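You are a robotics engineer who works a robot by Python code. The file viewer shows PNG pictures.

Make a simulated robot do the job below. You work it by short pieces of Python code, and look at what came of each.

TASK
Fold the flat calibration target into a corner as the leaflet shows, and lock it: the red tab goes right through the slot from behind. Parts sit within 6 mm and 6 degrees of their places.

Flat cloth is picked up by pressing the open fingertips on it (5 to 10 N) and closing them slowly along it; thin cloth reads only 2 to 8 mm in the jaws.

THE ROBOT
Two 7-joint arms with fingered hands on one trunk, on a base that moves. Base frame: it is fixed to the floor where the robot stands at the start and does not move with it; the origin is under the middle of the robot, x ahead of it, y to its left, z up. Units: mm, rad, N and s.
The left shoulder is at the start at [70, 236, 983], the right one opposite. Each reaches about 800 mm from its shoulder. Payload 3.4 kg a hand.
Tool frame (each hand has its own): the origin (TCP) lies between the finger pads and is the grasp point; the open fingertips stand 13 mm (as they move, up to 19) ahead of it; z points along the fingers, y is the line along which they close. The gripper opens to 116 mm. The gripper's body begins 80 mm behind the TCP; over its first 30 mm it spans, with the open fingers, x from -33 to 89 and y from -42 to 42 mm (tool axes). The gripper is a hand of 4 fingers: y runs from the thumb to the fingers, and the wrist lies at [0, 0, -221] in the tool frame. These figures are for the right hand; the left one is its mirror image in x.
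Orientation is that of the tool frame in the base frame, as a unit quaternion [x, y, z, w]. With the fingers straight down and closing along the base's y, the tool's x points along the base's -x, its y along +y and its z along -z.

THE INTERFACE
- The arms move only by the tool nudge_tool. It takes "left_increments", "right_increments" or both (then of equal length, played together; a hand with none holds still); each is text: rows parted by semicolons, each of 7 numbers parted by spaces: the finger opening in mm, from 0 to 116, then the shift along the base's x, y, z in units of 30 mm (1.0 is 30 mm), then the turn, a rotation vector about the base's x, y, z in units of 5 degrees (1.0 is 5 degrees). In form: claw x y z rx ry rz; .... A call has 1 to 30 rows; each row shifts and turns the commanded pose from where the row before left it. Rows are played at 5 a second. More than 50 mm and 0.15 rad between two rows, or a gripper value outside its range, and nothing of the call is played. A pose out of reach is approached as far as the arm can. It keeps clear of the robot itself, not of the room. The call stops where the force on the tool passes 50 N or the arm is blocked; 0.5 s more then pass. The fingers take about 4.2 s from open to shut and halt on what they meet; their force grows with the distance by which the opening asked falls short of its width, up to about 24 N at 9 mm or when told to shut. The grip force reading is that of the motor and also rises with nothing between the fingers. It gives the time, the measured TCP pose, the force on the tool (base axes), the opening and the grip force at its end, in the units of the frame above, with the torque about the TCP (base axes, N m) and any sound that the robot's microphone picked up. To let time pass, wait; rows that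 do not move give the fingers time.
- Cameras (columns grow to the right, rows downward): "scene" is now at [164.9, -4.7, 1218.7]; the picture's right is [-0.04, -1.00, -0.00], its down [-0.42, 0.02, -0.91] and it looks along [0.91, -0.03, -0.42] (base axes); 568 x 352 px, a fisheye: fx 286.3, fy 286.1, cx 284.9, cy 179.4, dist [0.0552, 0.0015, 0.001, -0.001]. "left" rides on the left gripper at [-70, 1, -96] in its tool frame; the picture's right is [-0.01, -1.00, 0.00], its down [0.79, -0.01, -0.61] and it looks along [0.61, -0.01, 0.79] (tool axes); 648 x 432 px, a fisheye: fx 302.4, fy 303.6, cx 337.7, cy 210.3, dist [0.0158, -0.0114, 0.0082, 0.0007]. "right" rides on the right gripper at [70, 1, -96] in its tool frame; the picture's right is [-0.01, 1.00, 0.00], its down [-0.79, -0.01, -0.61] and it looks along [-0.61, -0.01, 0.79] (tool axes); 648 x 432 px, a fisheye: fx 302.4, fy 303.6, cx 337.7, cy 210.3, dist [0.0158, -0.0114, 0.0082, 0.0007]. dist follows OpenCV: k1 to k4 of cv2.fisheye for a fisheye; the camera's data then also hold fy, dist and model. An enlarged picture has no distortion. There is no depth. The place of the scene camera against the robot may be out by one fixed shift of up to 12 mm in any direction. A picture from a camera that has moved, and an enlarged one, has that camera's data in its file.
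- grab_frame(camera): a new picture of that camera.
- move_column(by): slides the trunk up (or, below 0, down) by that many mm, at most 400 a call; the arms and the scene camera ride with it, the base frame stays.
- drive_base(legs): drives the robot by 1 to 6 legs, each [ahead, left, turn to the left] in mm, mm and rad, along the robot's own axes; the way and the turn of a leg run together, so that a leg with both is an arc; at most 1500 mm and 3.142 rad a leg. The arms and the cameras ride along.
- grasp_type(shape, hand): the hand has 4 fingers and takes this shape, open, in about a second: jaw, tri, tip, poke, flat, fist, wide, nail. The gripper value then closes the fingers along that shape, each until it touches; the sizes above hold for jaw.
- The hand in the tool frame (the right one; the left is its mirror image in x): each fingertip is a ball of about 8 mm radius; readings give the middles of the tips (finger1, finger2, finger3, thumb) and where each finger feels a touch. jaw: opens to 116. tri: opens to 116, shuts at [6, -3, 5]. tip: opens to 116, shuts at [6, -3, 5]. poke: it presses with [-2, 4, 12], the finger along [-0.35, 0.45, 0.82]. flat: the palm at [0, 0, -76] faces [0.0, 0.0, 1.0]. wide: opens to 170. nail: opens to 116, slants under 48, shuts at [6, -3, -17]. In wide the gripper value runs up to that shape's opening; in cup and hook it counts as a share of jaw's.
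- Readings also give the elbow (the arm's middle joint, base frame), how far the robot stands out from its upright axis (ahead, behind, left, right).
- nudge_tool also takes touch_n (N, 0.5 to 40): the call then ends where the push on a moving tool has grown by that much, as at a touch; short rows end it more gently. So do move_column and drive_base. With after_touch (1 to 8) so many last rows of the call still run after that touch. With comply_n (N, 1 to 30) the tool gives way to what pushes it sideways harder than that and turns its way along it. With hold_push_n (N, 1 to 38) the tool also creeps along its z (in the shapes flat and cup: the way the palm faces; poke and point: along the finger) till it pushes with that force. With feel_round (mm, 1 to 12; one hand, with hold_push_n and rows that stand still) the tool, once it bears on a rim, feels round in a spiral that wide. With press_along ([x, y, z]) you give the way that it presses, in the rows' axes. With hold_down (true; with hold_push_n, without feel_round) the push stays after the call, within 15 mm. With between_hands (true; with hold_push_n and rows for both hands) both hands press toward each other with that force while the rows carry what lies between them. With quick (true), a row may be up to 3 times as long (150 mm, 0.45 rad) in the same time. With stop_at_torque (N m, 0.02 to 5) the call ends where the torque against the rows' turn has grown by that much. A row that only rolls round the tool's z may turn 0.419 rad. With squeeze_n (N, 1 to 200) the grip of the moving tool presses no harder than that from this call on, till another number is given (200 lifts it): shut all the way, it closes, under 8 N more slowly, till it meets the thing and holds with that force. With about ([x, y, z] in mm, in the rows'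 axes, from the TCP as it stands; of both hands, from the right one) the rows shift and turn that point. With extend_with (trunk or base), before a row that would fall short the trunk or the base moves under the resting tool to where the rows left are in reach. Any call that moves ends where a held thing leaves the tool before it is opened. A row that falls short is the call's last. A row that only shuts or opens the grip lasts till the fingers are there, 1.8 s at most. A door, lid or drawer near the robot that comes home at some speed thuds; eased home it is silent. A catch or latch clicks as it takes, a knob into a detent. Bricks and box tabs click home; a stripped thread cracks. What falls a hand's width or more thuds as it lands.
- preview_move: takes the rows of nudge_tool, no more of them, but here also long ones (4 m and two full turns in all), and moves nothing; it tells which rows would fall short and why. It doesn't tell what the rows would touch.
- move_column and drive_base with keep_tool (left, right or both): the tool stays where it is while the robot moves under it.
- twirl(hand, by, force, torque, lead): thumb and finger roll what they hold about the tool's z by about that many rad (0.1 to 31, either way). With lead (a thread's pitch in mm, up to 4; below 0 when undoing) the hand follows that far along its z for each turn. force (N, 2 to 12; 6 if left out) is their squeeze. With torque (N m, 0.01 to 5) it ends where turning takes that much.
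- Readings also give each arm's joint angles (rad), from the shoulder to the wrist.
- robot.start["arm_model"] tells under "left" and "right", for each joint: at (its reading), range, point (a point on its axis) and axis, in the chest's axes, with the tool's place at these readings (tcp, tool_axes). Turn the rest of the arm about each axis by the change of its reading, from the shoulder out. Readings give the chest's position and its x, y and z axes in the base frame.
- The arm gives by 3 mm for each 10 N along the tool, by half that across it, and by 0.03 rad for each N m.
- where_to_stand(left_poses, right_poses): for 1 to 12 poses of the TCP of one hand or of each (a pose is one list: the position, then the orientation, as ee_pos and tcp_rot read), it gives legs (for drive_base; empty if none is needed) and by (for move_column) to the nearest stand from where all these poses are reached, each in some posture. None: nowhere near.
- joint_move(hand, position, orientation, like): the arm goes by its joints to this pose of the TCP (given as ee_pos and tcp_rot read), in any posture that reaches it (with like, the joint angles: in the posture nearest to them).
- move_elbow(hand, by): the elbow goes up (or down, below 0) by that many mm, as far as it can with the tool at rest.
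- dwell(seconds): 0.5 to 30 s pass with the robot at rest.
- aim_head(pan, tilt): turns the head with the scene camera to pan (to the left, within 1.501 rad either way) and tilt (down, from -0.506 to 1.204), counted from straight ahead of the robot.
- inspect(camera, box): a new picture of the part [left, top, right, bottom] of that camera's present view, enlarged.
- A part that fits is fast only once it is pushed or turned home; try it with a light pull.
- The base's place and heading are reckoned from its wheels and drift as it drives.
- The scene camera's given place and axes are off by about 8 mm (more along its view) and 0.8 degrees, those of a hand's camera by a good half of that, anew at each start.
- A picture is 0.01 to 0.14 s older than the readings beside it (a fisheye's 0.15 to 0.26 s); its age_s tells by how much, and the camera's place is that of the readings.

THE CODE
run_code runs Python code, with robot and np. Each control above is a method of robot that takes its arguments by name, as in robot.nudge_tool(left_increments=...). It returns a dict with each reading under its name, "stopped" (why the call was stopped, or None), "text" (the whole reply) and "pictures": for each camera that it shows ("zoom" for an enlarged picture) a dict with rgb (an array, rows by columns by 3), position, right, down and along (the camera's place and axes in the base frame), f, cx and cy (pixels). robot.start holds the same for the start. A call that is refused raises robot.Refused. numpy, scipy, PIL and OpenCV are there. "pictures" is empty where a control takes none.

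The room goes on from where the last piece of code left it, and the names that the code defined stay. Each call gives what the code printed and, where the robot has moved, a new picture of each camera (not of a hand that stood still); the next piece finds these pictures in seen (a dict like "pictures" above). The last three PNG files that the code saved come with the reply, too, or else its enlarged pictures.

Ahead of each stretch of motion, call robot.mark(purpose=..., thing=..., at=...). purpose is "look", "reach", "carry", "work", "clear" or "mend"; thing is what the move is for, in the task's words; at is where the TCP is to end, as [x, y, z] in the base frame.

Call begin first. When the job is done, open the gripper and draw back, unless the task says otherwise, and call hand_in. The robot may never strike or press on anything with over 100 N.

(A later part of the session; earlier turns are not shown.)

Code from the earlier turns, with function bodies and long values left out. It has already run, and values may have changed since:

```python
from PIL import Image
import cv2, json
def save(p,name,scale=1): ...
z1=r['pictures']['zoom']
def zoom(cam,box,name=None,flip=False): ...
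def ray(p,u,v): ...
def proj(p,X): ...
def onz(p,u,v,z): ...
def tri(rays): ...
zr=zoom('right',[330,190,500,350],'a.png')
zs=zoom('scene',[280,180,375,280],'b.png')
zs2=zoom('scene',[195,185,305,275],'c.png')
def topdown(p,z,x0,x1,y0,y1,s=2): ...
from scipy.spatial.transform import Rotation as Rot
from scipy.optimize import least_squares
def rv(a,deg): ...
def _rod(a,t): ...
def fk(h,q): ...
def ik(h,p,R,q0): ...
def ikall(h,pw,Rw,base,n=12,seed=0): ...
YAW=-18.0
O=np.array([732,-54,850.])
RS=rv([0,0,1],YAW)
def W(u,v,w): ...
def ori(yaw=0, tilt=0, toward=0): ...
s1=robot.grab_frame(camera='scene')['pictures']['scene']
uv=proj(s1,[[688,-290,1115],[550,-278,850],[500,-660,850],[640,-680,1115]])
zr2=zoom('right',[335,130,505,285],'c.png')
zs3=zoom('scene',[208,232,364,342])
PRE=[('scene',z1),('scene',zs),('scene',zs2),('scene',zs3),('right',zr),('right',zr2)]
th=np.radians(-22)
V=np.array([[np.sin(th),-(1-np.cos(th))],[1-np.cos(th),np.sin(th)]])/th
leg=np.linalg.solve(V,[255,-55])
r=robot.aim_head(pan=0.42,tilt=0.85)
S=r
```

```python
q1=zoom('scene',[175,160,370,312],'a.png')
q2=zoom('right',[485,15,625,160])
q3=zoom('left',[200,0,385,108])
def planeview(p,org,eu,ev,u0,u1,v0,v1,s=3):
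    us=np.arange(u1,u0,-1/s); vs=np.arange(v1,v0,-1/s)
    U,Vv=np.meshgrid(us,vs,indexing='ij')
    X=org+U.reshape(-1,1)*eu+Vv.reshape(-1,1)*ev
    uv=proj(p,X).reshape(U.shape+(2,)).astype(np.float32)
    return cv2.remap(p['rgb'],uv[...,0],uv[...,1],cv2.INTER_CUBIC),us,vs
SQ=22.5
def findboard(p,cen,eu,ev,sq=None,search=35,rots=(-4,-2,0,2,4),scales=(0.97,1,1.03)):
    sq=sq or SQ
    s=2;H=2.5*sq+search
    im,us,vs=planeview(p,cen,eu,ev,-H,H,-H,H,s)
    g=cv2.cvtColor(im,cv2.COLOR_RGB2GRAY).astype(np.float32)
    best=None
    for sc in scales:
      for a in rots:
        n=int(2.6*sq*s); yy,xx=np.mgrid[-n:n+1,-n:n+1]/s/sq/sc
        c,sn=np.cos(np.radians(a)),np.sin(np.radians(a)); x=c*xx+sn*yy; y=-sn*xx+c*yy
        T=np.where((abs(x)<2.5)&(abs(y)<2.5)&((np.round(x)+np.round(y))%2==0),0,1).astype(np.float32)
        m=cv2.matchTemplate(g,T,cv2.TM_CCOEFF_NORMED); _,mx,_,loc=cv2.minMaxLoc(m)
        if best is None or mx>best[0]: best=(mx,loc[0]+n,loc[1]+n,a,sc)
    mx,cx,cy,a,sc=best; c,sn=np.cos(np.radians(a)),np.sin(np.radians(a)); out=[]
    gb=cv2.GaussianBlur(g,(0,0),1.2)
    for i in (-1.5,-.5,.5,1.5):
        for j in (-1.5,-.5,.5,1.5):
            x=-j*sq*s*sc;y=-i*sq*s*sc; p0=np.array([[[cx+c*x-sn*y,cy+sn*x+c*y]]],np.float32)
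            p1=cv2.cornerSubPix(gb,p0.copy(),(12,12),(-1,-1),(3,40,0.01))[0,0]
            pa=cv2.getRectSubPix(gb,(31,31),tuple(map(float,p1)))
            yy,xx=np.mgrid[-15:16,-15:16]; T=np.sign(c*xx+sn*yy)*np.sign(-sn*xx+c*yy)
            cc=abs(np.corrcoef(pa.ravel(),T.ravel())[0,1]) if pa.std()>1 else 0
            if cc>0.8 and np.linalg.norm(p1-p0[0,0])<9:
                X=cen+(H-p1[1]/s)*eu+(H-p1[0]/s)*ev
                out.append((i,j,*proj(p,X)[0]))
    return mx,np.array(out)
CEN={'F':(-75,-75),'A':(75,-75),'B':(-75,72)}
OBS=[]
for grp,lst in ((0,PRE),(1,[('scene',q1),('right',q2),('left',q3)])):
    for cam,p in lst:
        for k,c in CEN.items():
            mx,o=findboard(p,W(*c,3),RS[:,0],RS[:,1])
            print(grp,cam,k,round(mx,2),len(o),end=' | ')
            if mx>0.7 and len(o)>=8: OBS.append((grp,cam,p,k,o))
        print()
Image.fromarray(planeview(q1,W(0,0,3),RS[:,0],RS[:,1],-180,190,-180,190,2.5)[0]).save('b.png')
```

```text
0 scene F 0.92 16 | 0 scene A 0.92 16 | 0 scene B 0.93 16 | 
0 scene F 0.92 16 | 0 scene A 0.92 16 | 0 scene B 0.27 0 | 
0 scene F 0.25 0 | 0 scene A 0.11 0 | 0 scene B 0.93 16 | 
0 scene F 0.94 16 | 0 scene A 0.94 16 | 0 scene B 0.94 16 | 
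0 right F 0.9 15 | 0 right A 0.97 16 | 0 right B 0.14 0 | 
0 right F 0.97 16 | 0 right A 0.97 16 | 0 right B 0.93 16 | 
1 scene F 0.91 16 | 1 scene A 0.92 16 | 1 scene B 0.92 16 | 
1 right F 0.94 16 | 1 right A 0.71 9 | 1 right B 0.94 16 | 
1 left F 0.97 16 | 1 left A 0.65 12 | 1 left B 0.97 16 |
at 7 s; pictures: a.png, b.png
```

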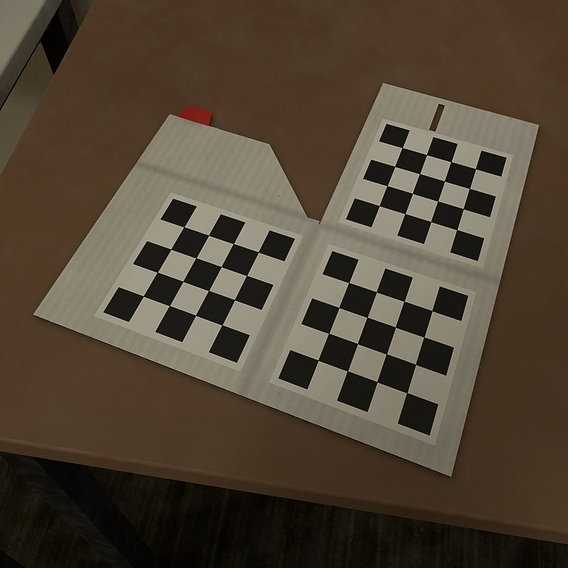

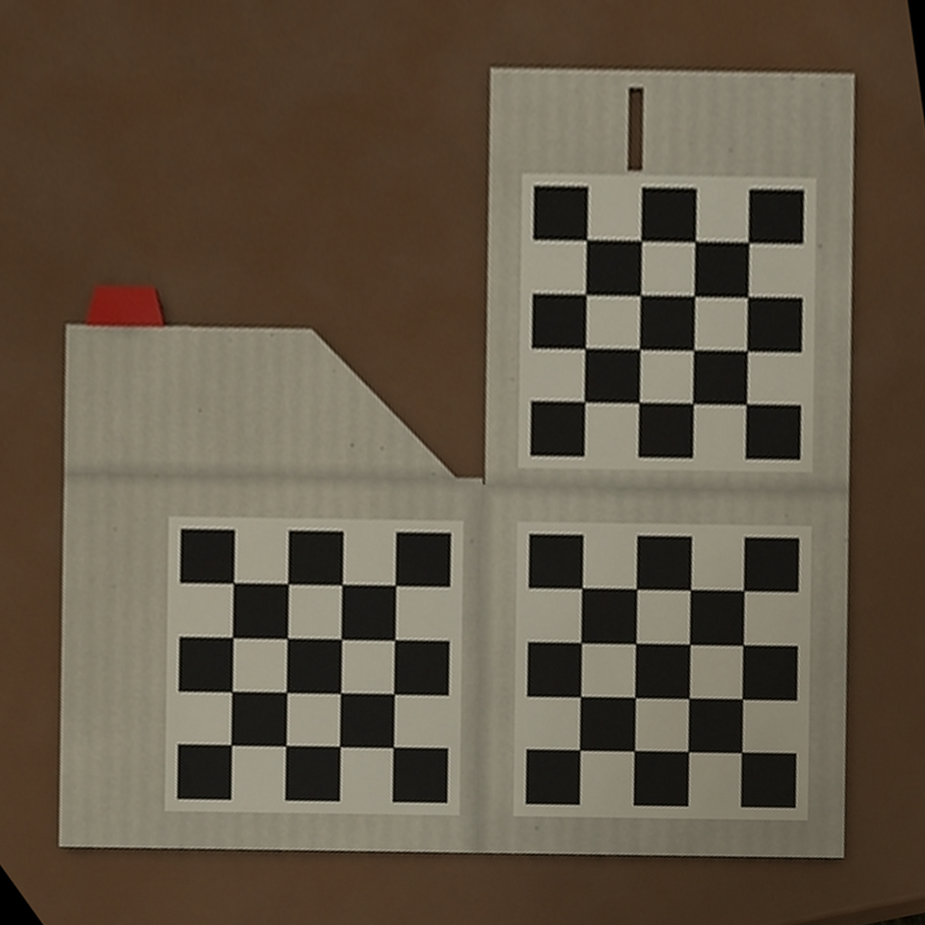

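```python
CAL={c:np.zeros(6) for c in ('scene','left','right')}; SH=np.zeros(3)
def corr(p,cam,cal=None,sh=None):
    cal=CAL[cam] if cal is None else cal; sh=SH if sh is None else sh
    M=np.array([p['right'],p['down'],p['along']]).T
    M2=M@Rot.from_rotvec(np.radians(cal[3:])).as_matrix()
    q=dict(p); q['position']=np.array(p['position'])+M@cal[:3]+(sh if cam=='scene' else 0); q['right'],q['down'],q['along']=M2.T
    return q
def bundle(OBS,zprior=None,extra=None,verbose=True):
    grps=sorted({o[0] for o in OBS}); views=[]
    for o in OBS:
        key=(o[1],tuple(np.round(o[2]['position'])))
        if key not in views: views.append(key)
    def unpack(x):
        d={'z':x[0],'sq':x[1],'dA':x[2],'dB':x[3],'aA':x[4],'aB':x[5],'sh':x[6:9],'scene':x[9:15],'left':x[15:21],'right':x[21:27]}
        d['pose']={g:x[27+3*i:30+3*i] for i,g in enumerate(grps)}; d['v']=x[27+3*len(grps):].reshape(-1,6); return d
    def res(x):
        d=unpack(x); r=[]
        for g,cam,p,k,o in OBS:
            po=d['pose'][g]; R=rv([0,0,1],po[2]); L=np.c_[o[:,0]*d['sq'],o[:,1]*d['sq'],np.zeros(len(o))]
            if k=='A': L[:,0]+=d['dA']; L[:,2]=(L[:,0]-74)*np.radians(d['aA'])
            if k=='B': L[:,1]+=d['dB']; L[:,2]=(L[:,1]-74)*np.radians(d['aB'])
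            X=L@R.T+[po[0],po[1],d['z']]
            vi=views.index((cam,tuple(np.round(p['position']))))
            r.append(((proj(corr(p,cam,d[cam]+d['v'][vi],d['sh']),X)-o[:,2:])/0.4).ravel())
        r+= [d['sh']/6,d['scene']/[5,5,8,.6,.6,.6],d['left']/[3,3,5,.4,.4,.4],d['right']/[3,3,5,.4,.4,.4],(d['v']/[.7,.7,.7,.1,.1,.1]).ravel()]
        if zprior: r.append([(d['z']-zprior[0])/zprior[1]])
        if extra: r+=extra(d)
        if 0 in grps and 1 in grps: r.append((d['pose'][0]-d['pose'][1])/[5,5,.7])
        return np.concatenate(r)
    c=W(-75,-75,0); x0=np.r_[853,22,143,143,0,0,np.zeros(21),np.tile([c[0],c[1],YAW],len(grps)),np.zeros(6*len(views))]
    s=least_squares(res,x0,loss='soft_l1',f_scale=2); d=unpack(s.x)
    sd=unpack(np.sqrt(np.diag(np.linalg.pinv(s.jac.T@s.jac))))
    if verbose:
        with np.printoptions(precision=2):
            print('rms',np.sqrt(np.mean(s.fun**2)))
            for k in d:
                if k!='v': print(k,np.round(d[k],2) if k!='pose' else d[k],'+-',np.round(sd[k],2) if k!='pose' else sd[k])
    return d
print(q2['along'],seen['right']['along'])
BD=bundle(OBS)
```

```text
[ 0.6 -0.2 -0.8] [ 0.6 -0.2 -0.8]
rms 0.5427022791611409
z 852.07 +- 3.91
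sq 22.08 +- 0.1
dA 142.54 +- 0.63
dB 142.52 +- 0.63
aA -0.02 +- 0.09
aB 0.07 +- 0.1
sh [2.96 1.7  3.74] +- [3.37 4.19 3.9 ]
scene [-1.12 -1.31 -8.57 -0.07 -0.21 -0.41] +- [3.97 2.91 3.14 0.09 0.2  0.13]
left [ 2.01  3.09 -0.39 -0.55  0.17  0.55] +- [2.59 3.03 3.18 0.3  0.23 0.24]
right [ 1.5  -1.1   9.99  0.12  0.31  0.04] +- [2.35 2.3  3.42 0.09 0.16 0.18]
pose {0: array([640.55, -99.2 , -18.23]), 1: array([638.09, -98.43, -18.37])} +- {0: array([3.12, 2.71, 0.23]), 1: array([2.72, 2.61, 0.22])}
at 7 s; pictures: none, as the robot has not moved
```

```python
def applyBD(d,g=1):
    global SH,SQ,YAW,RS,O
    for c in CAL: CAL[c]=d[c].copy()
    SH=d['sh'].copy(); SQ=d['sq']; po=d['pose'][g]; YAW=po[2]; RS=rv([0,0,1],YAW)
    O=np.array([po[0],po[1],d['z']])+RS@[73.5,73.5,0]   # origin: crease crossing, on the sheet's top face
applyBD(BD); print(O,YAW)
def zoomat(cam,pts,pad=6,name=None,flip=False):
    p=corr(robot.grab_frame(camera=cam)['pictures'][cam],cam); uv=proj(p,pts); h,w=p['rgb'].shape[:2]
    box=[max(0,int(uv[:,0].min()-pad)),max(0,int(uv[:,1].min()-pad)),min(w,int(uv[:,0].max()+pad)),min(h,int(uv[:,1].max()+pad))]
    return corr(zoom(cam,box,name,flip),cam)
def grid(im,us,vs,step=10):
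    im=im.copy()
    for u in np.arange(np.ceil(us.min()/step)*step,us.max(),step):
        y=int(np.argmin(abs(us-u))); cv2.line(im,(0,y),(12,y),(255,255,0),1); cv2.putText(im,str(int(u)),(14,y+4),0,0.35,(255,255,0),1)
        for v in np.arange(np.ceil(vs.min()/step)*step,vs.max(),step):
            x=int(np.argmin(abs(vs-v))); cv2.circle(im,(x,y),1,(0,255,255),-1)
    for v in np.arange(np.ceil(vs.min()/step)*step,vs.max(),step):
        x=int(np.argmin(abs(vs-v))); cv2.line(im,(x,0),(x,12),(255,255,0),1); cv2.putText(im,str(int(v)),(x-10,24),0,0.35,(255,255,0),1)
    return im
pa=zoomat('scene',[W(180,10,0),W(110,10,0),W(180,-90,0),W(110,-90,0)])
Image.fromarray(grid(*planeview(pa,O,RS[:,0],RS[:,1],110,180,-90,10,8))).save('a.png')
pb=zoomat('scene',[W(90,180,0),W(-10,180,0),W(90,60,0),W(-10,60,0)])
Image.fromarray(grid(*planeview(pb,O,RS[:,0],RS[:,1],-10,90,60,180,7))).save('b.png')
Image.fromarray(grid(*planeview(corr(q1,'scene'),O,RS[:,0],RS[:,1],-170,190,-170,190,2.6),step=20)).save('c.png')
```

```text
[731.  -51.8 852.1] -18.365258292569845
at 7 s; pictures: a.png, b.png, c.png
```

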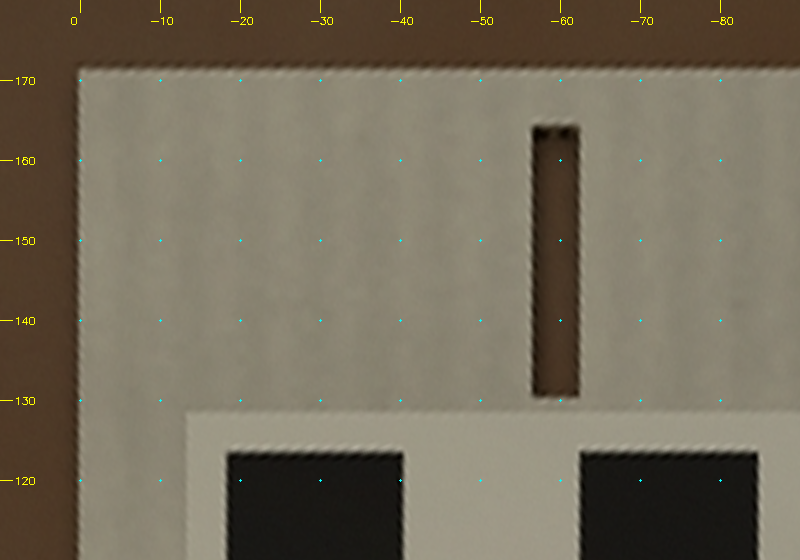

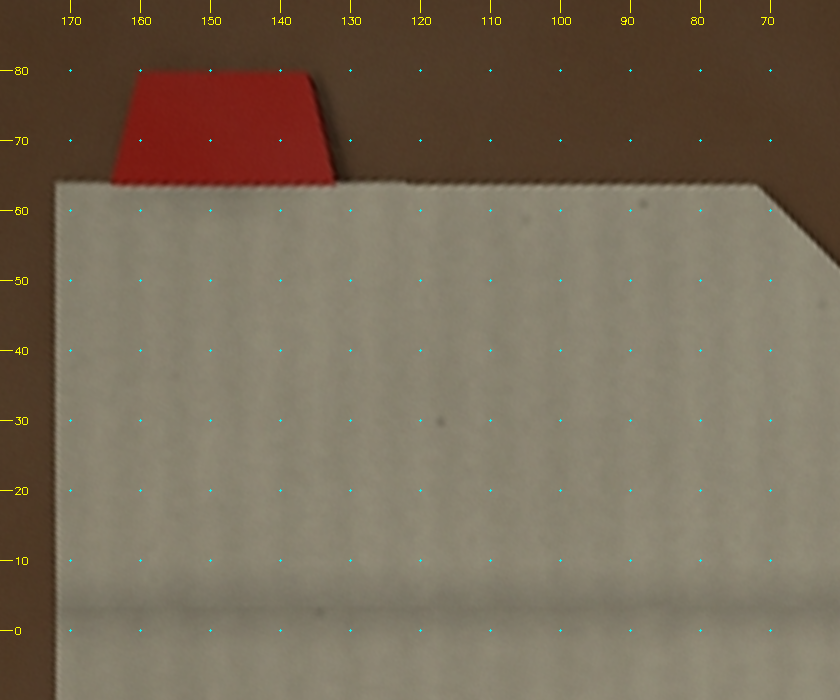

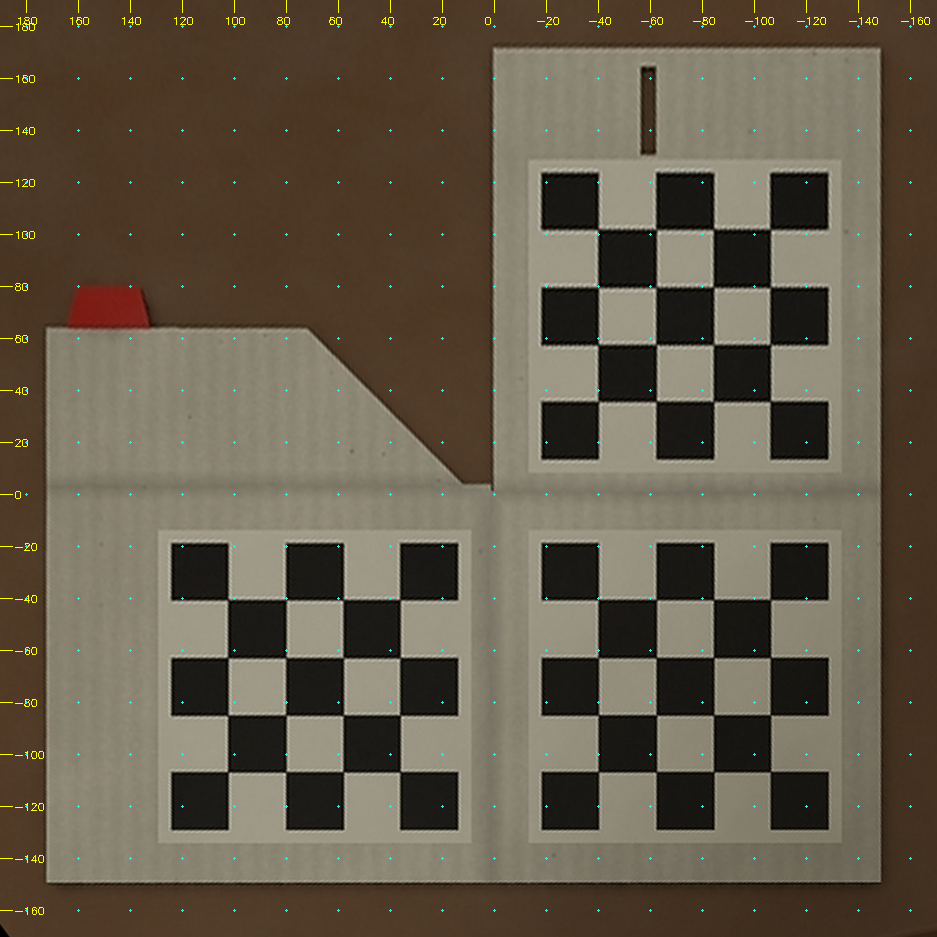

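```python
from scipy.spatial.transform import Slerp
def pose(h,r=None):
    r=r or S; return np.array(r[h+'_ee_pos'],float),Rot.from_quat(r[h+'_tcp_rot']).as_matrix()
def L(X): return (np.array(X,float)-O)@RS
def tips(h,r=None):
    r=r or S; p,R=pose(h,r); return np.array(r[h+'_fingertips'])@R.T+p
GR={'left':116,'right':116}
def rows_from(h,ps):
    p,R=pose(h); out=[]
    for q,Q,g in ps:
        d=(q-p)/30; w=np.degrees(Rot.from_matrix(Q@R.T).as_rotvec())/5
        out.append('%.1f '%g+' '.join('%.4f'%x for x in np.r_[d,w])); p,R=q,Q
    return '; '.join(out)
def path(h,way,n=None,step=30,astep=6,ease=True):
    # way: list of (p,R,g); evenly resampled
    p,R=pose(h); P_=[p]+[np.array(w[0],float) for w in way]; R_=[R]+[w[1] for w in way]; G=[w[2] for w in way]
    c=np.r_[0,np.cumsum([max(np.linalg.norm(P_[i+1]-P_[i])/step,np.degrees(Rot.from_matrix(R_[i+1]@R_[i].T).magnitude())/astep,1e-3) for i in range(len(way))])]
    n=n or int(np.ceil(c[-1]*(1.2 if ease else 1)))
    t=np.arange(1,n+1)/n
    if ease: t=t-0.3*np.sin(2*np.pi*t)/(2*np.pi)
    t=np.clip(t*c[-1],0,c[-1]); sl=Slerp(c,Rot.from_matrix(np.array(R_))); P_=np.array(P_)
    return [(np.array([np.interp(x,c,P_[:,k]) for k in range(3)]),sl(x).as_matrix(),G[min(len(G)-1,max(0,np.searchsorted(c,x)-1))]) for x in t]
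def show(r=None,hands=('left','right')):
    r=r or S
    print('t',r['t'],'stopped:',r['stopped'])
    for h in hands:
        print(h,'tcp(sheet)',L(r[h+'_ee_pos']),'F(sheet)',np.array(r[h+'_force'])@RS,'T',r[h+'_torque'],'grip',r[h+'_grip_width'],r[h+'_grip_force'],'elbow',r[h+'_elbow'],'q',r[h+'_joint angles'])
        print('   tips(sheet)',np.round(L(tips(h,r)),1).tolist())
    known=set(robot.start.keys())
    for k in r:
        if k not in known: print('  ',k,r[k])
    for ln in r['text'].split('\n'):
        if ln.split(':')[0] not in r: print('  >>',ln)
def go(left=None,right=None,preview=False,quiet=False,**kw):
    global S
    a={}
    if left: a['left_increments']=rows_from('left',left)
    if right: a['right_increments']=rows_from('right',right)
    if preview: print(robot.preview_move(**a)['text']); return
    S=robot.nudge_tool(**a,**kw)
    if left: GR['left']=left[-1][2]
    if right: GR['right']=right[-1][2]
    if not quiet:
        show()
        for h,ps in (('left',left),('right',right)):
            if ps: print(h,'miss',L(pose(h)[0])-L(ps[-1][0]),np.degrees(Rot.from_matrix(pose(h)[1]@ps[-1][1].T).as_rotvec()))
    return S
def simq(h,ps):
    q=np.array(S[h+'_joint angles']); Rc=np.array(S['chest axes']).T; c=np.array(S['chest position'])
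    for i,(p,R,g) in enumerate(ps):
        q,e=ik(h,Rc.T@(p-c),Rc.T@R,q)
        if i%4==3 or i==len(ps)-1: print(i,np.round(q,2).tolist(),round(e,3),Rc@fk(h,q)[2][3]+c)
RH=ori(0,30,180)
pr=path('right',[(np.array([560,-180,1100.]),ori(0,18,180),80),(W(-108,-82,70),RH,80)],n=22)
pl=path('left',[(W(60,-20,190),ori(-15,0,0),36)],n=22)
go(pl,pr,preview=True); simq('right',pr); simq('left',pl)
```

```text
right hand would fall short: row 11, 12, 13, 14, 15, 16, 17, 18, 19, 20, 21, 22 (row 11: joint 2, 7 at its end (1 is at the shoulder); short by 12.0 mm and 0.017 rad; another posture of the arm reaches the last pose; with extend_with the robot looks for a place from which the rows are in reach)
left fingertips at the last pose, as now bent (base frame): [[832.0, -43.0, 1037.0], [801.0, -22.0, 1037.0], [728.0, -132.0, 1037.0], [760.0, -153.0, 1037.0]]
right fingertips at the last pose, as now bent (base frame): [[609.0, -27.0, 908.0], [640.0, -37.0, 927.0], [599.0, -162.0, 928.0], [567.0, -152.0, 908.0]]
3 [-0.04, 2.57, 0.62, 1.82, -0.53, 1.59, 2.21] 0.0 [ 209.4 -436.7 1410.1]
7 [-0.19, 2.57, 0.89, 2.03, -0.64, 1.37, 2.54] 0.0 [ 239.5 -443.8 1406.5]
11 [-0.71, 2.57, 1.37, 2.2, -1.07, 1.3, 3.0] 0.126 [ 333.8 -476.8 1355.3]
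15 [-1.15, 2.57, 1.46, 2.25, -1.49, 1.22, 3.0] 0.392 [ 391.4 -499.9 1269.5]
19 [-1.15, 2.57, 1.24, 2.28, -1.66, 0.94, 3.0] 0.588 [ 392.6 -501.7 1263.4]
21 [-1.15, 2.57, 1.15, 2.29, -1.72, 0.84, 3.0] 0.683 [ 392.8 -502.5 1261.2]
3 [2.8, 0.24, -2.31, 1.18, -0.43, 1.87, -0.95] 0.0 [ 525.2  137.4 1421.5]
7 [2.76, 0.31, -2.34, 1.37, -0.48, 1.69, -0.98] 0.0 [ 540.8  153.6 1413.1]
11 [2.68, 0.37, -2.4, 1.52, -0.57, 1.51, -1.02] 0.0 [ 563.7  161.  1398.3]
15 [2.57, 0.39, -2.45, 1.58, -0.65, 1.35, -1.07] 0.0 [ 587.8  158.5 1379.8]
19 [2.47, 0.39, -2.49, 1.59, -0.71, 1.24, -1.11] 0.0 [ 606.7  152.  1362.3]
21 [2.43, 0.39, -2.5, 1.58, -0.73, 1.2, -1.13] 0.0 [ 614.5  148.5 1354. ]
at 7 s; pictures: scene
```

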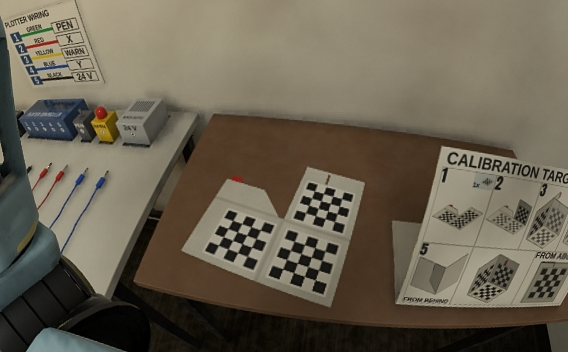

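```python
def BASE(): return np.r_[S['chest position'],np.degrees(S['robot x, y, heading'][2])]
for w in (70,170):
  tp=W(-108,-82,w); print(tp)
  sol=ikall('right',tp,RH,BASE(),n=40)
  q0=np.array(S['right_joint angles'])
  for q,m,el in sorted(sol,key=lambda a:a[2][2]):
    Rc=np.array(S['chest axes']).T; c=np.array(S['chest position'])
    tr=np.array([Rc@fk('right',q0+(q-q0)*t)[0]+c for t in np.linspace(0,1,21)])
    d=(tp-tr[0])/np.linalg.norm(tp-tr[0]); dev=np.linalg.norm(np.cross(tr-tr[0],d),axis=1).max()
    LF=np.array([np.array([550,-278,850])+a*np.array([138,-12,265])+b*np.array([-45,-390,0]) for a in np.linspace(0,1,15) for b in np.linspace(0,1,20)])
    dl=np.min(np.linalg.norm(tr[:,None]-LF[None],axis=2))
    print(np.round(q,2).tolist(),round(m,2),el,'dev',round(dev),'leaf',round(dl),'minz',round(tr[:,2].min()))
```

```text
[602.7 -95.6 922.1]
[0.17, -0.3, -1.09, 1.99, 2.66, 2.01, 2.35] 0.0 [ 321.3 -222.9  925.3] dev 301 leaf 9 minz 869
[0.17, -0.3, -1.09, 1.99, -0.48, -2.01, -0.8] 0.0 [ 321.2 -222.8  925.3] dev 389 leaf 6 minz 821
[0.17, -0.3, -1.09, 1.99, -0.48, -2.01, -0.8] 0.0 [ 321.2 -222.7  925.3] dev 389 leaf 6 minz 821
[0.17, -0.3, -1.09, 1.99, -0.48, -2.01, -0.8] 0.0 [ 321.2 -222.7  925.3] dev 389 leaf 6 minz 821
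[0.17, -0.3, -1.09, 1.99, -0.48, -2.01, -0.8] 0.0 [ 321.2 -222.7  925.3] dev 389 leaf 6 minz 821
[0.09, -0.34, -1.07, 1.99, -0.57, -1.97, -0.87] 0.04 [ 307.4 -207.1  925.9] dev 389 leaf 12 minz 814
[0.04, -0.36, -1.06, 1.99, -0.62, -1.94, -0.91] 0.04 [ 298.5 -196.8  927.4] dev 389 leaf 12 minz 809
[0.01, -0.38, -1.05, 1.99, 2.48, 1.92, 2.2] 0.02 [ 292.1 -189.3  928.9] dev 300 leaf 14 minz 859
[0.0, -0.39, -1.05, 1.99, -0.66, -1.92, -0.95] 0.01 [ 291.2 -188.1  929.2] dev 389 leaf 16 minz 804
[-0.03, -0.4, -1.04, 1.99, 2.45, 1.9, 2.17] 0.0 [ 286.3 -182.4  930.7] dev 299 leaf 13 minz 857
[-0.03, -0.4, -1.04, 1.99, 2.45, 1.9, 2.17] 0.0 [ 286.3 -182.4  930.7] dev 299 leaf 13 minz 857
[-0.03, -0.4, -1.04, 1.99, 2.45, 1.9, 2.17] 0.0 [ 286.3 -182.4  930.7] dev 299 leaf 13 minz 857
[-0.03, -0.4, -1.04, 1.99, 2.45, 1.9, 2.17] 0.0 [ 286.3 -182.4  930.7] dev 299 leaf 13 minz 857
[-0.03, -0.4, -1.04, 1.99, -0.69, -1.9, -0.97] 0.0 [ 286.5 -182.4  930.7] dev 389 leaf 17 minz 801
[-0.03, -0.4, -1.04, 1.99, -0.69, -1.9, -0.97] 0.0 [ 286.5 -182.4  930.7] dev 389 leaf 17 minz 801
[0.96, -0.04, -1.44, 1.99, 0.48, -2.01, 0.03] 0.0 [ 453.5 -347.5 1020.5] dev 355 leaf 67 minz 908
[1.09, -0.03, -1.51, 1.99, -2.53, 1.95, -3.0] 0.0 [ 468.2 -357.1 1048.5] dev 335 leaf 11 minz 855
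[1.65, -0.08, -1.8, 1.99, -2.06, 1.55, -2.66] 0.33 [ 498.4 -356.  1189.7] dev 260 leaf 11 minz 921
[2.45, -0.4, -2.1, 1.99, -1.52, 0.81, -2.48] 0.0 [ 431.6 -241.2 1350.6] dev 162 leaf 47 minz 921
[ 602.7  -95.6 1022.1]
[1.41, -0.07, -1.36, 2.0, -2.16, 2.01, -2.91] 0.0 [ 496.5 -355.3 1135.4] dev 273 leaf 16 minz 971
[1.41, -0.08, -1.36, 2.0, 0.98, -2.01, 0.23] 0.0 [ 496.5 -355.3 1135.5] dev 314 leaf 113 minz 1021
[1.41, -0.08, -1.36, 2.0, 0.98, -2.01, 0.23] 0.0 [ 496.5 -355.3 1135.5] dev 314 leaf 113 minz 1021
[2.21, -0.07, -1.77, 2.0, -1.56, 1.3, -2.71] 0.29 [ 451.3 -338.2 1331.4] dev 165 leaf 55 minz 1021
[2.84, -0.28, -2.02, 2.0, -1.0, 0.74, -2.91] 0.1 [ 349.9 -238.5 1412.8] dev 194 leaf 170 minz 1021
at 7 s; pictures: none, as the robot has not moved
```

```python
RH=ori(35,38,215)
Rc=np.array(S['chest axes']).T; c=np.array(S['chest position']); q0=np.array(S['right_joint angles'])
def swivel(h,tp,R,n=40):
    return sorted(ikall(h,tp,R,BASE(),n=n),key=lambda a:a[2][2])
print('hold')
for q,m,el in swivel('right',W(-95,-85,22),RH,30): print(np.round(q,2).tolist(),round(m,2),el)
for tp,R in ((np.array([570,-150,1050.]),ori(35,45,215)),(np.array([550,-200,1150.]),ori(35,50,215)),(np.array([550,-200,1150.]),ori(35,25,215))):
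  print(tp)
  for q,m,el in swivel('right',tp,R,30):
    tr=np.array([Rc@fk('right',q0+(q-q0)*t)[0]+c for t in np.linspace(0,1,21)])
    d=(tp-tr[0])/np.linalg.norm(tp-tr[0]); dev=np.linalg.norm(np.cross(tr-tr[0],d),axis=1).max()
    dl=np.min(np.linalg.norm(tr[:,None]-LF[None],axis=2))
    print(np.round(q,2).tolist(),round(m,2),el,'dev',round(dev),'leaf',round(dl),'minz',round(tr[:,2].min()))
```

```text
hold
[-0.02, -0.03, -0.93, 2.16, -0.18, -1.52, -1.39] 0.35 [ 252.3 -273.9  900.3]
[-0.17, -0.15, -0.86, 2.16, 2.86, 1.48, 1.6] 0.0 [ 229.9 -233.3  906.2]
[-0.28, -0.25, -0.82, 2.16, 2.79, 1.44, 1.46] 0.08 [ 214.1 -199.1  917.6]
[0.35, 0.19, -1.15, 2.16, 0.06, -1.55, -0.99] 0.35 [ 317.2 -362.6  920.2]
[0.42, 0.22, -1.19, 2.16, 0.1, -1.54, -0.92] 0.35 [ 329.6 -375.8  928.6]
[0.52, 0.25, -1.26, 2.16, 0.16, -1.53, -0.83] 0.35 [ 346.9 -392.7  942.5]
[-0.45, -0.4, -0.78, 2.16, -0.45, -1.36, -1.87] 0.0 [ 197.2 -150.9  944. ]
[0.68, 0.29, -1.37, 2.16, 0.25, -1.5, -0.69] 0.35 [ 371.4 -413.   966.5]
[0.69, 0.3, -1.38, 2.16, 0.26, -1.5, -0.67] 0.35 [ 374.1 -414.9  969.5]
[0.74, 0.3, -1.42, 2.16, -2.86, 1.48, 2.51] 0.0 [ 381.3 -420.1  977.9]
[0.82, 0.31, -1.47, 2.16, 0.32, -1.47, -0.57] 0.35 [ 392.7 -427.1  992. ]
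[1.66, 0.14, -2.06, 2.16, -2.51, 1.1, -3.0] 0.0 [ 479.4 -414.3 1184.9]
[1.9, -0.01, -2.2, 2.16, -2.47, 0.94, -2.76] 0.24 [ 484.3 -373.6 1246.4]
[ 570. -150. 1050.]
[ 550. -200. 1150.]
[ 550. -200. 1150.]
[1.48, 0.37, -0.81, 2.26, 1.55, -2.01, -0.49] 0.0 [ 444.1 -471.7 1170. ] dev 215 leaf 106 minz 1149
[1.48, 0.37, -0.82, 2.26, 1.55, -2.0, -0.49] 0.0 [ 443.7 -472.3 1170.7] dev 215 leaf 106 minz 1149
[1.79, 0.57, -1.08, 2.26, -1.42, 1.7, 2.63] 0.26 [ 400.4 -504.4 1239.7] dev 139 leaf 131 minz 1149
[1.96, 0.63, -1.24, 2.26, -1.33, 1.56, 2.61] 0.26 [ 376.5 -509.4 1272.8] dev 126 leaf 137 minz 1149
[2.12, 0.67, -1.38, 2.26, 1.88, -1.44, -0.57] 0.26 [ 355.4 -508.4 1299.9] dev 215 leaf 153 minz 1149
[2.43, 0.68, -1.66, 2.26, -1.11, 1.23, 2.49] 0.26 [ 314.4 -494.5 1347.2] dev 100 leaf 157 minz 1149
[-0.52, 2.49, 1.31, 2.26, 2.15, -1.12, -0.73] 0.07 [ 289.7 -478.4 1372.9] dev 278 leaf 149 minz 1149
[-0.31, 2.56, 1.12, 2.26, 2.3, -0.98, -0.85] 0.01 [ 260.5 -451.7 1399.9] dev 279 leaf 147 minz 1149
[-0.28, 2.57, 1.09, 2.26, -0.82, 0.97, 2.28] 0.0 [ 256.7 -447.7 1403. ] dev 37 leaf 139 minz 1149
[-0.28, 2.57, 1.09, 2.26, -0.82, 0.96, 2.28] 0.0 [ 256.7 -447.7 1403. ] dev 37 leaf 139 minz 1149
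[-0.28, 2.57, 1.09, 2.26, -0.82, 0.96, 2.28] 0.0 [ 256.7 -447.7 1403. ] dev 37 leaf 139 minz 1149
[-0.28, 2.57, 1.09, 2.26, -0.82, 0.96, 2.28] 0.0 [ 256.6 -447.7 1403. ] dev 37 leaf 139 minz 1149
at 7 s; pictures: none, as the robot has not moved
```

```python
RH=ori(125,33,215)
HP=np.array([[0,0,0],[19,70,10],[-19,70,10],[19,-70,10],[-19,-70,10],[89,0,-96],[0,0,-221],[0,0,-120]])
for tp,R in ((W(-100,-80,170),ori(115,22,215)),(W(-100,-90,220),ori(105,18,215)),(W(-100,-80,100),ori(120,28,215)),(W(-100,-80,15),RH)):
  print(tp)
  for q,m,el in swivel('right',tp,R,30):
    if q[5]<0: continue
    F_=[fk('right',q0+(q-q0)*t) for t in np.linspace(0,1,21)]
    tr=np.array([Rc@f[0]+c for f in F_]); hp=np.concatenate([(HP@f[1].T+f[0])@Rc.T+c for f in F_])
    d=(tp-tr[0])/np.linalg.norm(tp-tr[0]); dev=np.linalg.norm(np.cross(tr-tr[0],d),axis=1).max()
    dl=np.min(np.linalg.norm(hp[:,None]-LF[None],axis=2))
    print(np.round(q,2).tolist(),round(m,2),el,'dev',round(dev),'leaf',round(dl),'minz',round(tr[:,2].min()))
```

```text
[ 610.9  -96.3 1022.1]
[1.07, -0.02, -1.08, 2.03, -2.26, 2.01, 1.12] 0.0 [ 469.7 -363.6 1054.8] dev 296 leaf 5 minz 940
[1.07, -0.02, -1.08, 2.03, -2.26, 2.01, 1.12] 0.0 [ 469.7 -363.6 1054.8] dev 296 leaf 5 minz 940
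[1.48, 0.14, -1.34, 2.03, -1.91, 1.66, 1.32] 0.35 [ 480.2 -411.8 1155.4] dev 241 leaf 10 minz 1010
[1.54, 0.15, -1.38, 2.03, -1.87, 1.6, 1.34] 0.4 [ 479.3 -415.2 1171.4] dev 234 leaf 11 minz 1021
[2.05, 0.16, -1.73, 2.03, -1.54, 1.15, 1.4] 0.49 [ 451.  -405.8 1297. ] dev 178 leaf 7 minz 1021
[2.14, 0.14, -1.79, 2.03, -1.47, 1.07, 1.39] 0.49 [ 442.6 -397.7 1316.8] dev 169 leaf 6 minz 1021
[ 607.7 -105.7 1072.1]
[1.31, -0.0, -1.04, 1.94, -1.96, 2.01, 1.37] 0.0 [ 488.1 -376.2 1118. ] dev 248 leaf 12 minz 1014
[1.31, -0.0, -1.04, 1.94, -1.96, 2.01, 1.37] 0.0 [ 488.1 -376.4 1118.4] dev 248 leaf 12 minz 1014
[1.7, 0.16, -1.32, 1.94, -1.63, 1.64, 1.46] 0.37 [ 475.5 -415.3 1215.9] dev 196 leaf 3 minz 1071
[1.72, 0.16, -1.34, 1.94, -1.62, 1.62, 1.46] 0.39 [ 474.1 -416.1 1221.2] dev 194 leaf 7 minz 1071
[2.06, 0.2, -1.6, 1.94, -1.37, 1.31, 1.44] 0.57 [ 444.1 -413.4 1302.2] dev 155 leaf 10 minz 1071
[2.2, 0.19, -1.7, 1.94, -1.27, 1.19, 1.41] 0.57 [ 429.2 -404.5 1330.6] dev 141 leaf 17 minz 1071
[610.9 -96.3 952.1]
[0.09, -0.37, -0.88, 2.13, 2.86, 1.97, 0.12] 0.0 [ 313.5 -204.   929.1] dev 329 leaf 7 minz 867
[0.09, -0.37, -0.88, 2.13, 2.86, 1.97, 0.12] 0.0 [ 313.4 -203.7  929.2] dev 329 leaf 7 minz 866
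[0.55, -0.05, -1.04, 2.13, -2.86, 1.97, 0.67] 0.0 [ 387.8 -321.7  949.1] dev 376 leaf 27 minz 818
[0.55, -0.05, -1.04, 2.13, -2.86, 1.97, 0.67] 0.0 [ 387.8 -321.7  949.1] dev 376 leaf 27 minz 818
[1.02, 0.15, -1.3, 2.13, -2.42, 1.74, 1.1] 0.26 [ 445.5 -402.5 1037.1] dev 319 leaf 10 minz 887
[1.1, 0.17, -1.35, 2.13, -2.36, 1.69, 1.15] 0.31 [ 451.9 -410.3 1054.7] dev 310 leaf 11 minz 898
[1.16, 0.18, -1.39, 2.13, -2.32, 1.66, 1.19] 0.35 [ 456.1 -415.1 1067.9] dev 304 leaf 11 minz 906
[1.36, 0.21, -1.52, 2.13, -2.2, 1.51, 1.3] 0.39 [ 467.5 -426.3 1118. ] dev 282 leaf 7 minz 936
[1.56, 0.21, -1.65, 2.13, -2.09, 1.37, 1.4] 0.39 [ 472.9 -427.9 1167.5] dev 263 leaf 6 minz 951
[2.21, 0.01, -2.04, 2.13, -1.79, 0.79, 1.65] 0.39 [ 448.3 -364.6 1326.7] dev 198 leaf 1 minz 951
[610.9 -96.3 867.1]
[-0.12, -0.18, -0.88, 2.11, 2.86, 1.58, 0.05] 0.0 [ 245.5 -228.4  907.9] dev 343 leaf 9 minz 799
[-0.12, -0.18, -0.88, 2.11, 2.86, 1.58, 0.05] 0.0 [ 245.5 -228.4  907.9] dev 343 leaf 9 minz 799
[0.62, 0.22, -1.31, 2.11, -2.86, 1.58, 0.81] 0.0 [ 370.6 -391.4  955.5] dev 385 leaf 10 minz 776
[0.62, 0.22, -1.31, 2.11, -2.86, 1.58, 0.81] 0.0 [ 370.6 -391.4  955.5] dev 385 leaf 10 minz 776
[0.62, 0.22, -1.31, 2.11, -2.86, 1.58, 0.81] 0.0 [ 370.6 -391.4  955.6] dev 385 leaf 10 minz 776
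[0.69, 0.24, -1.36, 2.11, -2.82, 1.56, 0.87] 0.05 [ 381.8 -400.6  967.5] dev 379 leaf 12 minz 784
[0.71, 0.24, -1.37, 2.11, -2.81, 1.56, 0.88] 0.05 [ 384.1 -402.4  970.1] dev 378 leaf 12 minz 785
[0.8, 0.25, -1.44, 2.11, -2.75, 1.53, 0.96] 0.11 [ 397.6 -411.9  986.6] dev 370 leaf 10 minz 795
[0.88, 0.26, -1.49, 2.11, -2.71, 1.5, 1.02] 0.15 [ 408.7 -418.6 1001.6] dev 364 leaf 7 minz 804
[2.12, -0.21, -2.28, 2.11, -2.31, 0.72, 2.08] 0.19 [ 476.  -315.4 1294.7] dev 252 leaf 8 minz 866
at 7 s; pictures: none, as the robot has not moved
```

```python
robot.mark(purpose='reach',thing='slot wall of the calibration target',at=W(150,-25,10).tolist())
S=robot.grasp_type(shape='nail',hand='left'); print(S['left_fingertips'],S['left_grip_width'])
pl=path('left',[(W(95,-20,150),ori(-25,0,0),36)],n=16)
go(pl); print(S['left_fingertips'])
zz=zoomat('scene',np.vstack([tips('left'),pose('left')[0]+[0,0,60]]),pad=14,name='a.png')
```

```text
[[-19.7, 66.4, 5.2], [18.7, 65.7, 4.9], [19.3, -65.3, 5.3], [-18.7, -66.0, 4.8]] 115.9
t 11.9 stopped: None
left tcp(sheet) [ 93.5 -19.3 148.5] F(sheet) [ 0.   0.2 -0.8] T [-0.01, 0.02, 0.0] grip 35.7 0.1 elbow [655.4, 158.8, 1284.5] q [2.094, 0.508, -2.185, 1.445, -1.065, 1.328, -1.213]
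   tips(sheet) [[122.4, -4.3, 166.2], [87.4, 10.7, 165.8], [65.5, -33.9, 165.6], [100.5, -50.0, 165.1]]
right tcp(sheet) [ -94.4 -433.   424.9] F(sheet) [-0.7 -0.4  0.5] T [-0.02, -0.01, 0.0] grip 115.9 0.2 elbow [209.9, -439.1, 1408.4] q [-0.049, 2.559, 0.536, 1.593, -0.534, 1.792, 2.039]
   tips(sheet) [[-109.0, -365.0, 420.1], [-71.0, -368.8, 419.7], [-79.7, -500.6, 420.3], [-117.5, -496.9, 420.1]]
   left joints allow a turn about the tool's z of [1.745, -4.363]
left miss [-1.5  0.7 -1.5] [ 0.3  0.  -0.2]
[[-19.7, 25.9, -17.7], [18.4, 24.6, -17.1], [19.2, -25.1, -17.1], [-19.3, -24.8, -16.7]]
at 12 s; pictures: scene, left, a.png
```

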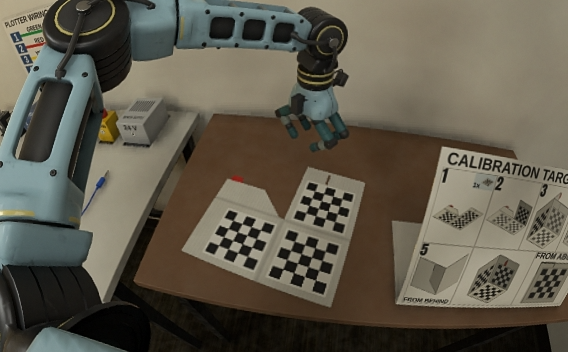

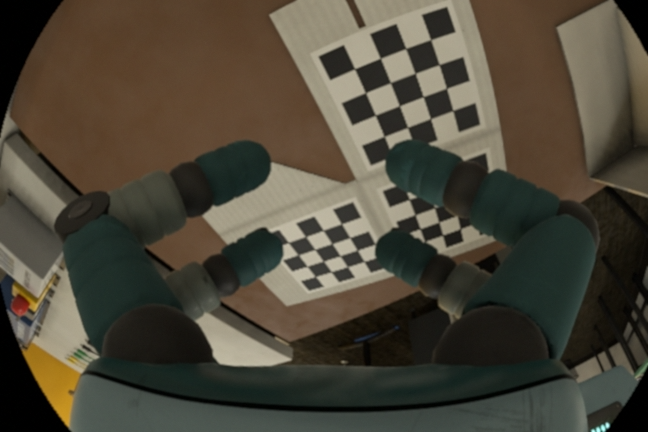

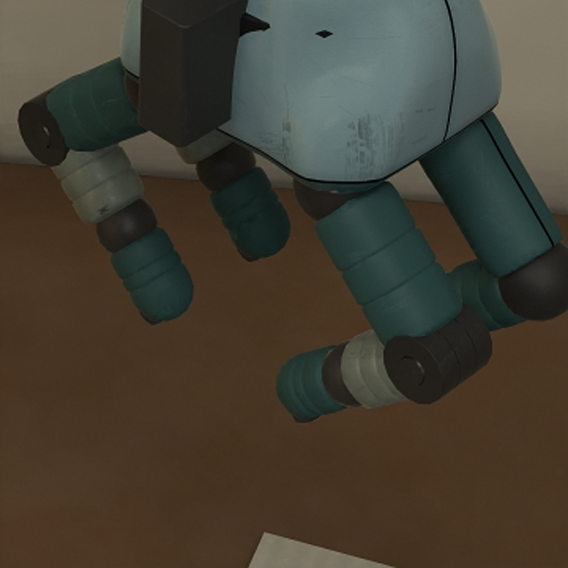

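```python
def addobs(cam,p,grp=1,boards='FAB'):
    raw=p
    for k in boards:
        cc={'F':(-73.5,-73.5),'A':(69,-73.5),'B':(-73.5,69)}[k]
        mx,o=findboard(corr(p,cam),W(*cc,0),RS[:,0],RS[:,1],search=12,rots=(0,),scales=(1,))
        print(cam,k,round(mx,2),len(o),end=' | ')
        if len(o)>=5: OBS.append((grp,cam,raw,k,o))
    print()
addobs('left',zoom('left',[240,0,520,310]))
lp=corr(seen['left'],'left'); p_,R_=pose('left')
def intool(p,u,v,x,h='left'):
    o,d=ray(p,u,v); pp,R=pose(h); o=R.T@(o-pp); d=R.T@d; return o+d*(x-o[0])/d[0]
print('tip',intool(lp,248,163,-19.5),'dip',intool(lp,190,186,-19.5),'knuckle',intool(lp,100,225,-19.5))
tp=np.array([540,-250,1215.]); R=ori(80,12,215)
best=None
for q,m,el in swivel('right',tp,R,40):
    if q[5]<0 or q[1]>1.5: continue
    F_=[fk('right',q0+(q-q0)*t) for t in np.linspace(0,1,21)]
    tr=np.array([Rc@f[0]+c for f in F_]); hp=np.concatenate([(HP@f[1].T+f[0])@Rc.T+c for f in F_])
    d=(tp-tr[0])/np.linalg.norm(tp-tr[0]); dev=np.linalg.norm(np.cross(tr-tr[0],d),axis=1).max()
    dl=np.min(np.linalg.norm(hp[:,None]-LF[None],axis=2))
    print(np.round(q,2).tolist(),round(m,2),el,'dev',round(dev),'leaf',round(dl),'minz',round(tr[:,2].min()))
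```

```text
left F 0.49 5 | left A 0.92 16 | left B 0.88 16 | 
tip [-19.5  27.1 -12.6] dip [-19.5  43.4 -25.8] knuckle [-19.5  68.3 -45.1]
[2.12, 0.64, -1.26, 1.95, -1.03, 1.8, 1.58] 0.21 [ 358.4 -504.1 1305. ] dev 98 leaf 119 minz 1210
[2.21, 0.66, -1.35, 1.95, -0.99, 1.74, 1.55] 0.26 [ 346.2 -503.  1317.4] dev 95 leaf 122 minz 1214
[2.38, 0.68, -1.54, 1.95, -0.9, 1.64, 1.47] 0.37 [ 321.4 -496.6 1342. ] dev 88 leaf 129 minz 1214
at 12 s; pictures: 039_zoom.png
```

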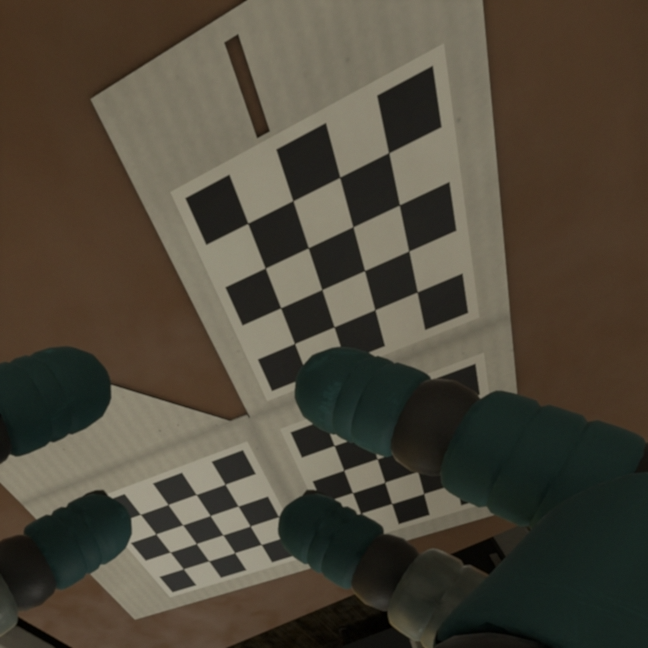

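```python
robot.mark(purpose='reach',thing='floor panel of the calibration target',at=W(-100,-80,15).tolist())
S=robot.joint_move(hand='right',position=tp.tolist(),orientation=Rot.from_matrix(R).as_quat().tolist(),like=[2.21,0.66,-1.35,1.95,-0.99,1.74,1.55]); show()
pr=path('right',[(np.array([590,-135,1060.]),ori(105,22,215),10),(W(-100,-80,45),RH,10)],n=18)
go(None,pr,preview=True); simq('right',pr)
```

```text
Traceback (most recent call last):
  File "code20", line 3, in <module>
    S=robot.joint_move(hand='right',position=tp.tolist(),orientation=Rot.from_matrix(R).as_quat().tolist(),like=[2.21,0.66,-1.35,1.95,-0.99,1.74,1.55]); show()
Refused: it found no way there; nothing moved
at 12 s; pictures: scene
```

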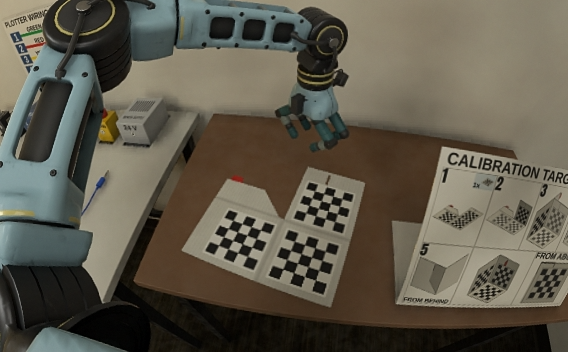

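```python
Rc=np.array(S['chest axes']).T; c=np.array(S['chest position']); q0=np.array(S['right_joint angles'])
done=False
for tp,R in ((np.array([580,-260,1200.]),ori(80,8,215)),(np.array([570,-320,1200.]),ori(70,8,215)),(np.array([560,-380,1220.]),ori(50,5,215))):
    q,e=ik('right',Rc.T@(tp-c),Rc.T@R,np.array([2.21,0.66,-1.35,1.95,-0.99,1.74,1.55]))
    F_=[fk('right',q0+(q-q0)*t) for t in np.linspace(0,1,21)]
    hp=np.concatenate([(HP@f[1].T+f[0])@Rc.T+c for f in F_]); dl=np.min(np.linalg.norm(hp[:,None]-LF[None],axis=2))
    print(tp,np.round(q,2).tolist(),e,dl)
    if e>0.005 or dl<80: continue
    try:
        S=robot.joint_move(hand='right',position=tp.tolist(),orientation=Rot.from_matrix(R).as_quat().tolist(),like=q.tolist()); done=True; break
    except robot.Refused as ex: print(ex)
if done:
    show()
    pr=path('right',[(np.array([595,-135,1060.]),ori(105,22,215),10),(W(-100,-80,45),RH,10)],n=18)
    go(None,pr,preview=True); simq('right',pr)
```

```text
[ 580. -260. 1200.] [2.15, 0.57, -1.42, 1.8, -1.05, 1.77, 1.45] 3.1870051800105094e-06 83.98577420333325
it found no way there; nothing moved
[ 570. -320. 1200.] [2.15, 0.75, -1.44, 1.84, -1.06, 1.81, 1.49] 1.7381880118990365e-06 86.98571917834926
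t 16.0 stopped: None
left tcp(sheet) [ 92.7 -18.5 150.2] F(sheet) [-0.6 -0.4  0.3] T [0.0, 0.0, -0.01] grip 35.7 0.1 elbow [655.4, 158.8, 1284.5] q [2.1, 0.508, -2.185, 1.445, -1.061, 1.33, -1.213]
   tips(sheet) [[121.7, -3.5, 167.9], [86.6, 11.5, 167.5], [64.8, -33.1, 167.4], [99.7, -49.2, 166.8]]
right tcp(sheet) [ -67.9 -304.8  347.8] F(sheet) [-0.2  0.3 -0.1] T [-0.01, -0.02, 0.02] grip 115.9 0.1 elbow [336.1, -520.6, 1294.4] q [2.138, 0.745, -1.417, 1.838, -1.066, 1.827, 1.501]
   tips(sheet) [[-136.3, -299.0, 335.8], [-122.2, -263.8, 339.9], [1.2, -309.6, 350.6], [-12.6, -344.6, 345.8]]
every row is in reach
right fingertips at the last pose, as now bent (base frame): [[566.0, -130.0, 857.0], [555.0, -93.0, 857.0], [660.0, -61.0, 929.0], [671.0, -98.0, 929.0]]
3 [2.08, 0.67, -1.42, 1.99, -1.16, 1.66, 1.5] 0.0 [ 362.  -512.4 1288.4]
7 [2.0, 0.49, -1.48, 2.12, -1.37, 1.45, 1.5] 0.0 [ 406.8 -482.1 1280.9]
11 [1.9, 0.29, -1.67, 2.19, -1.74, 1.25, 1.53] 0.0 [ 449.8 -444.4 1257. ]
15 [1.78, 0.18, -1.89, 2.18, -2.13, 1.14, 1.59] 0.0 [ 473.7 -421.3 1220.7]
17 [1.72, 0.13, -1.97, 2.15, -2.29, 1.11, 1.61] 0.0 [ 481.6 -410.5 1203.3]
at 16 s; pictures: scene, right
```

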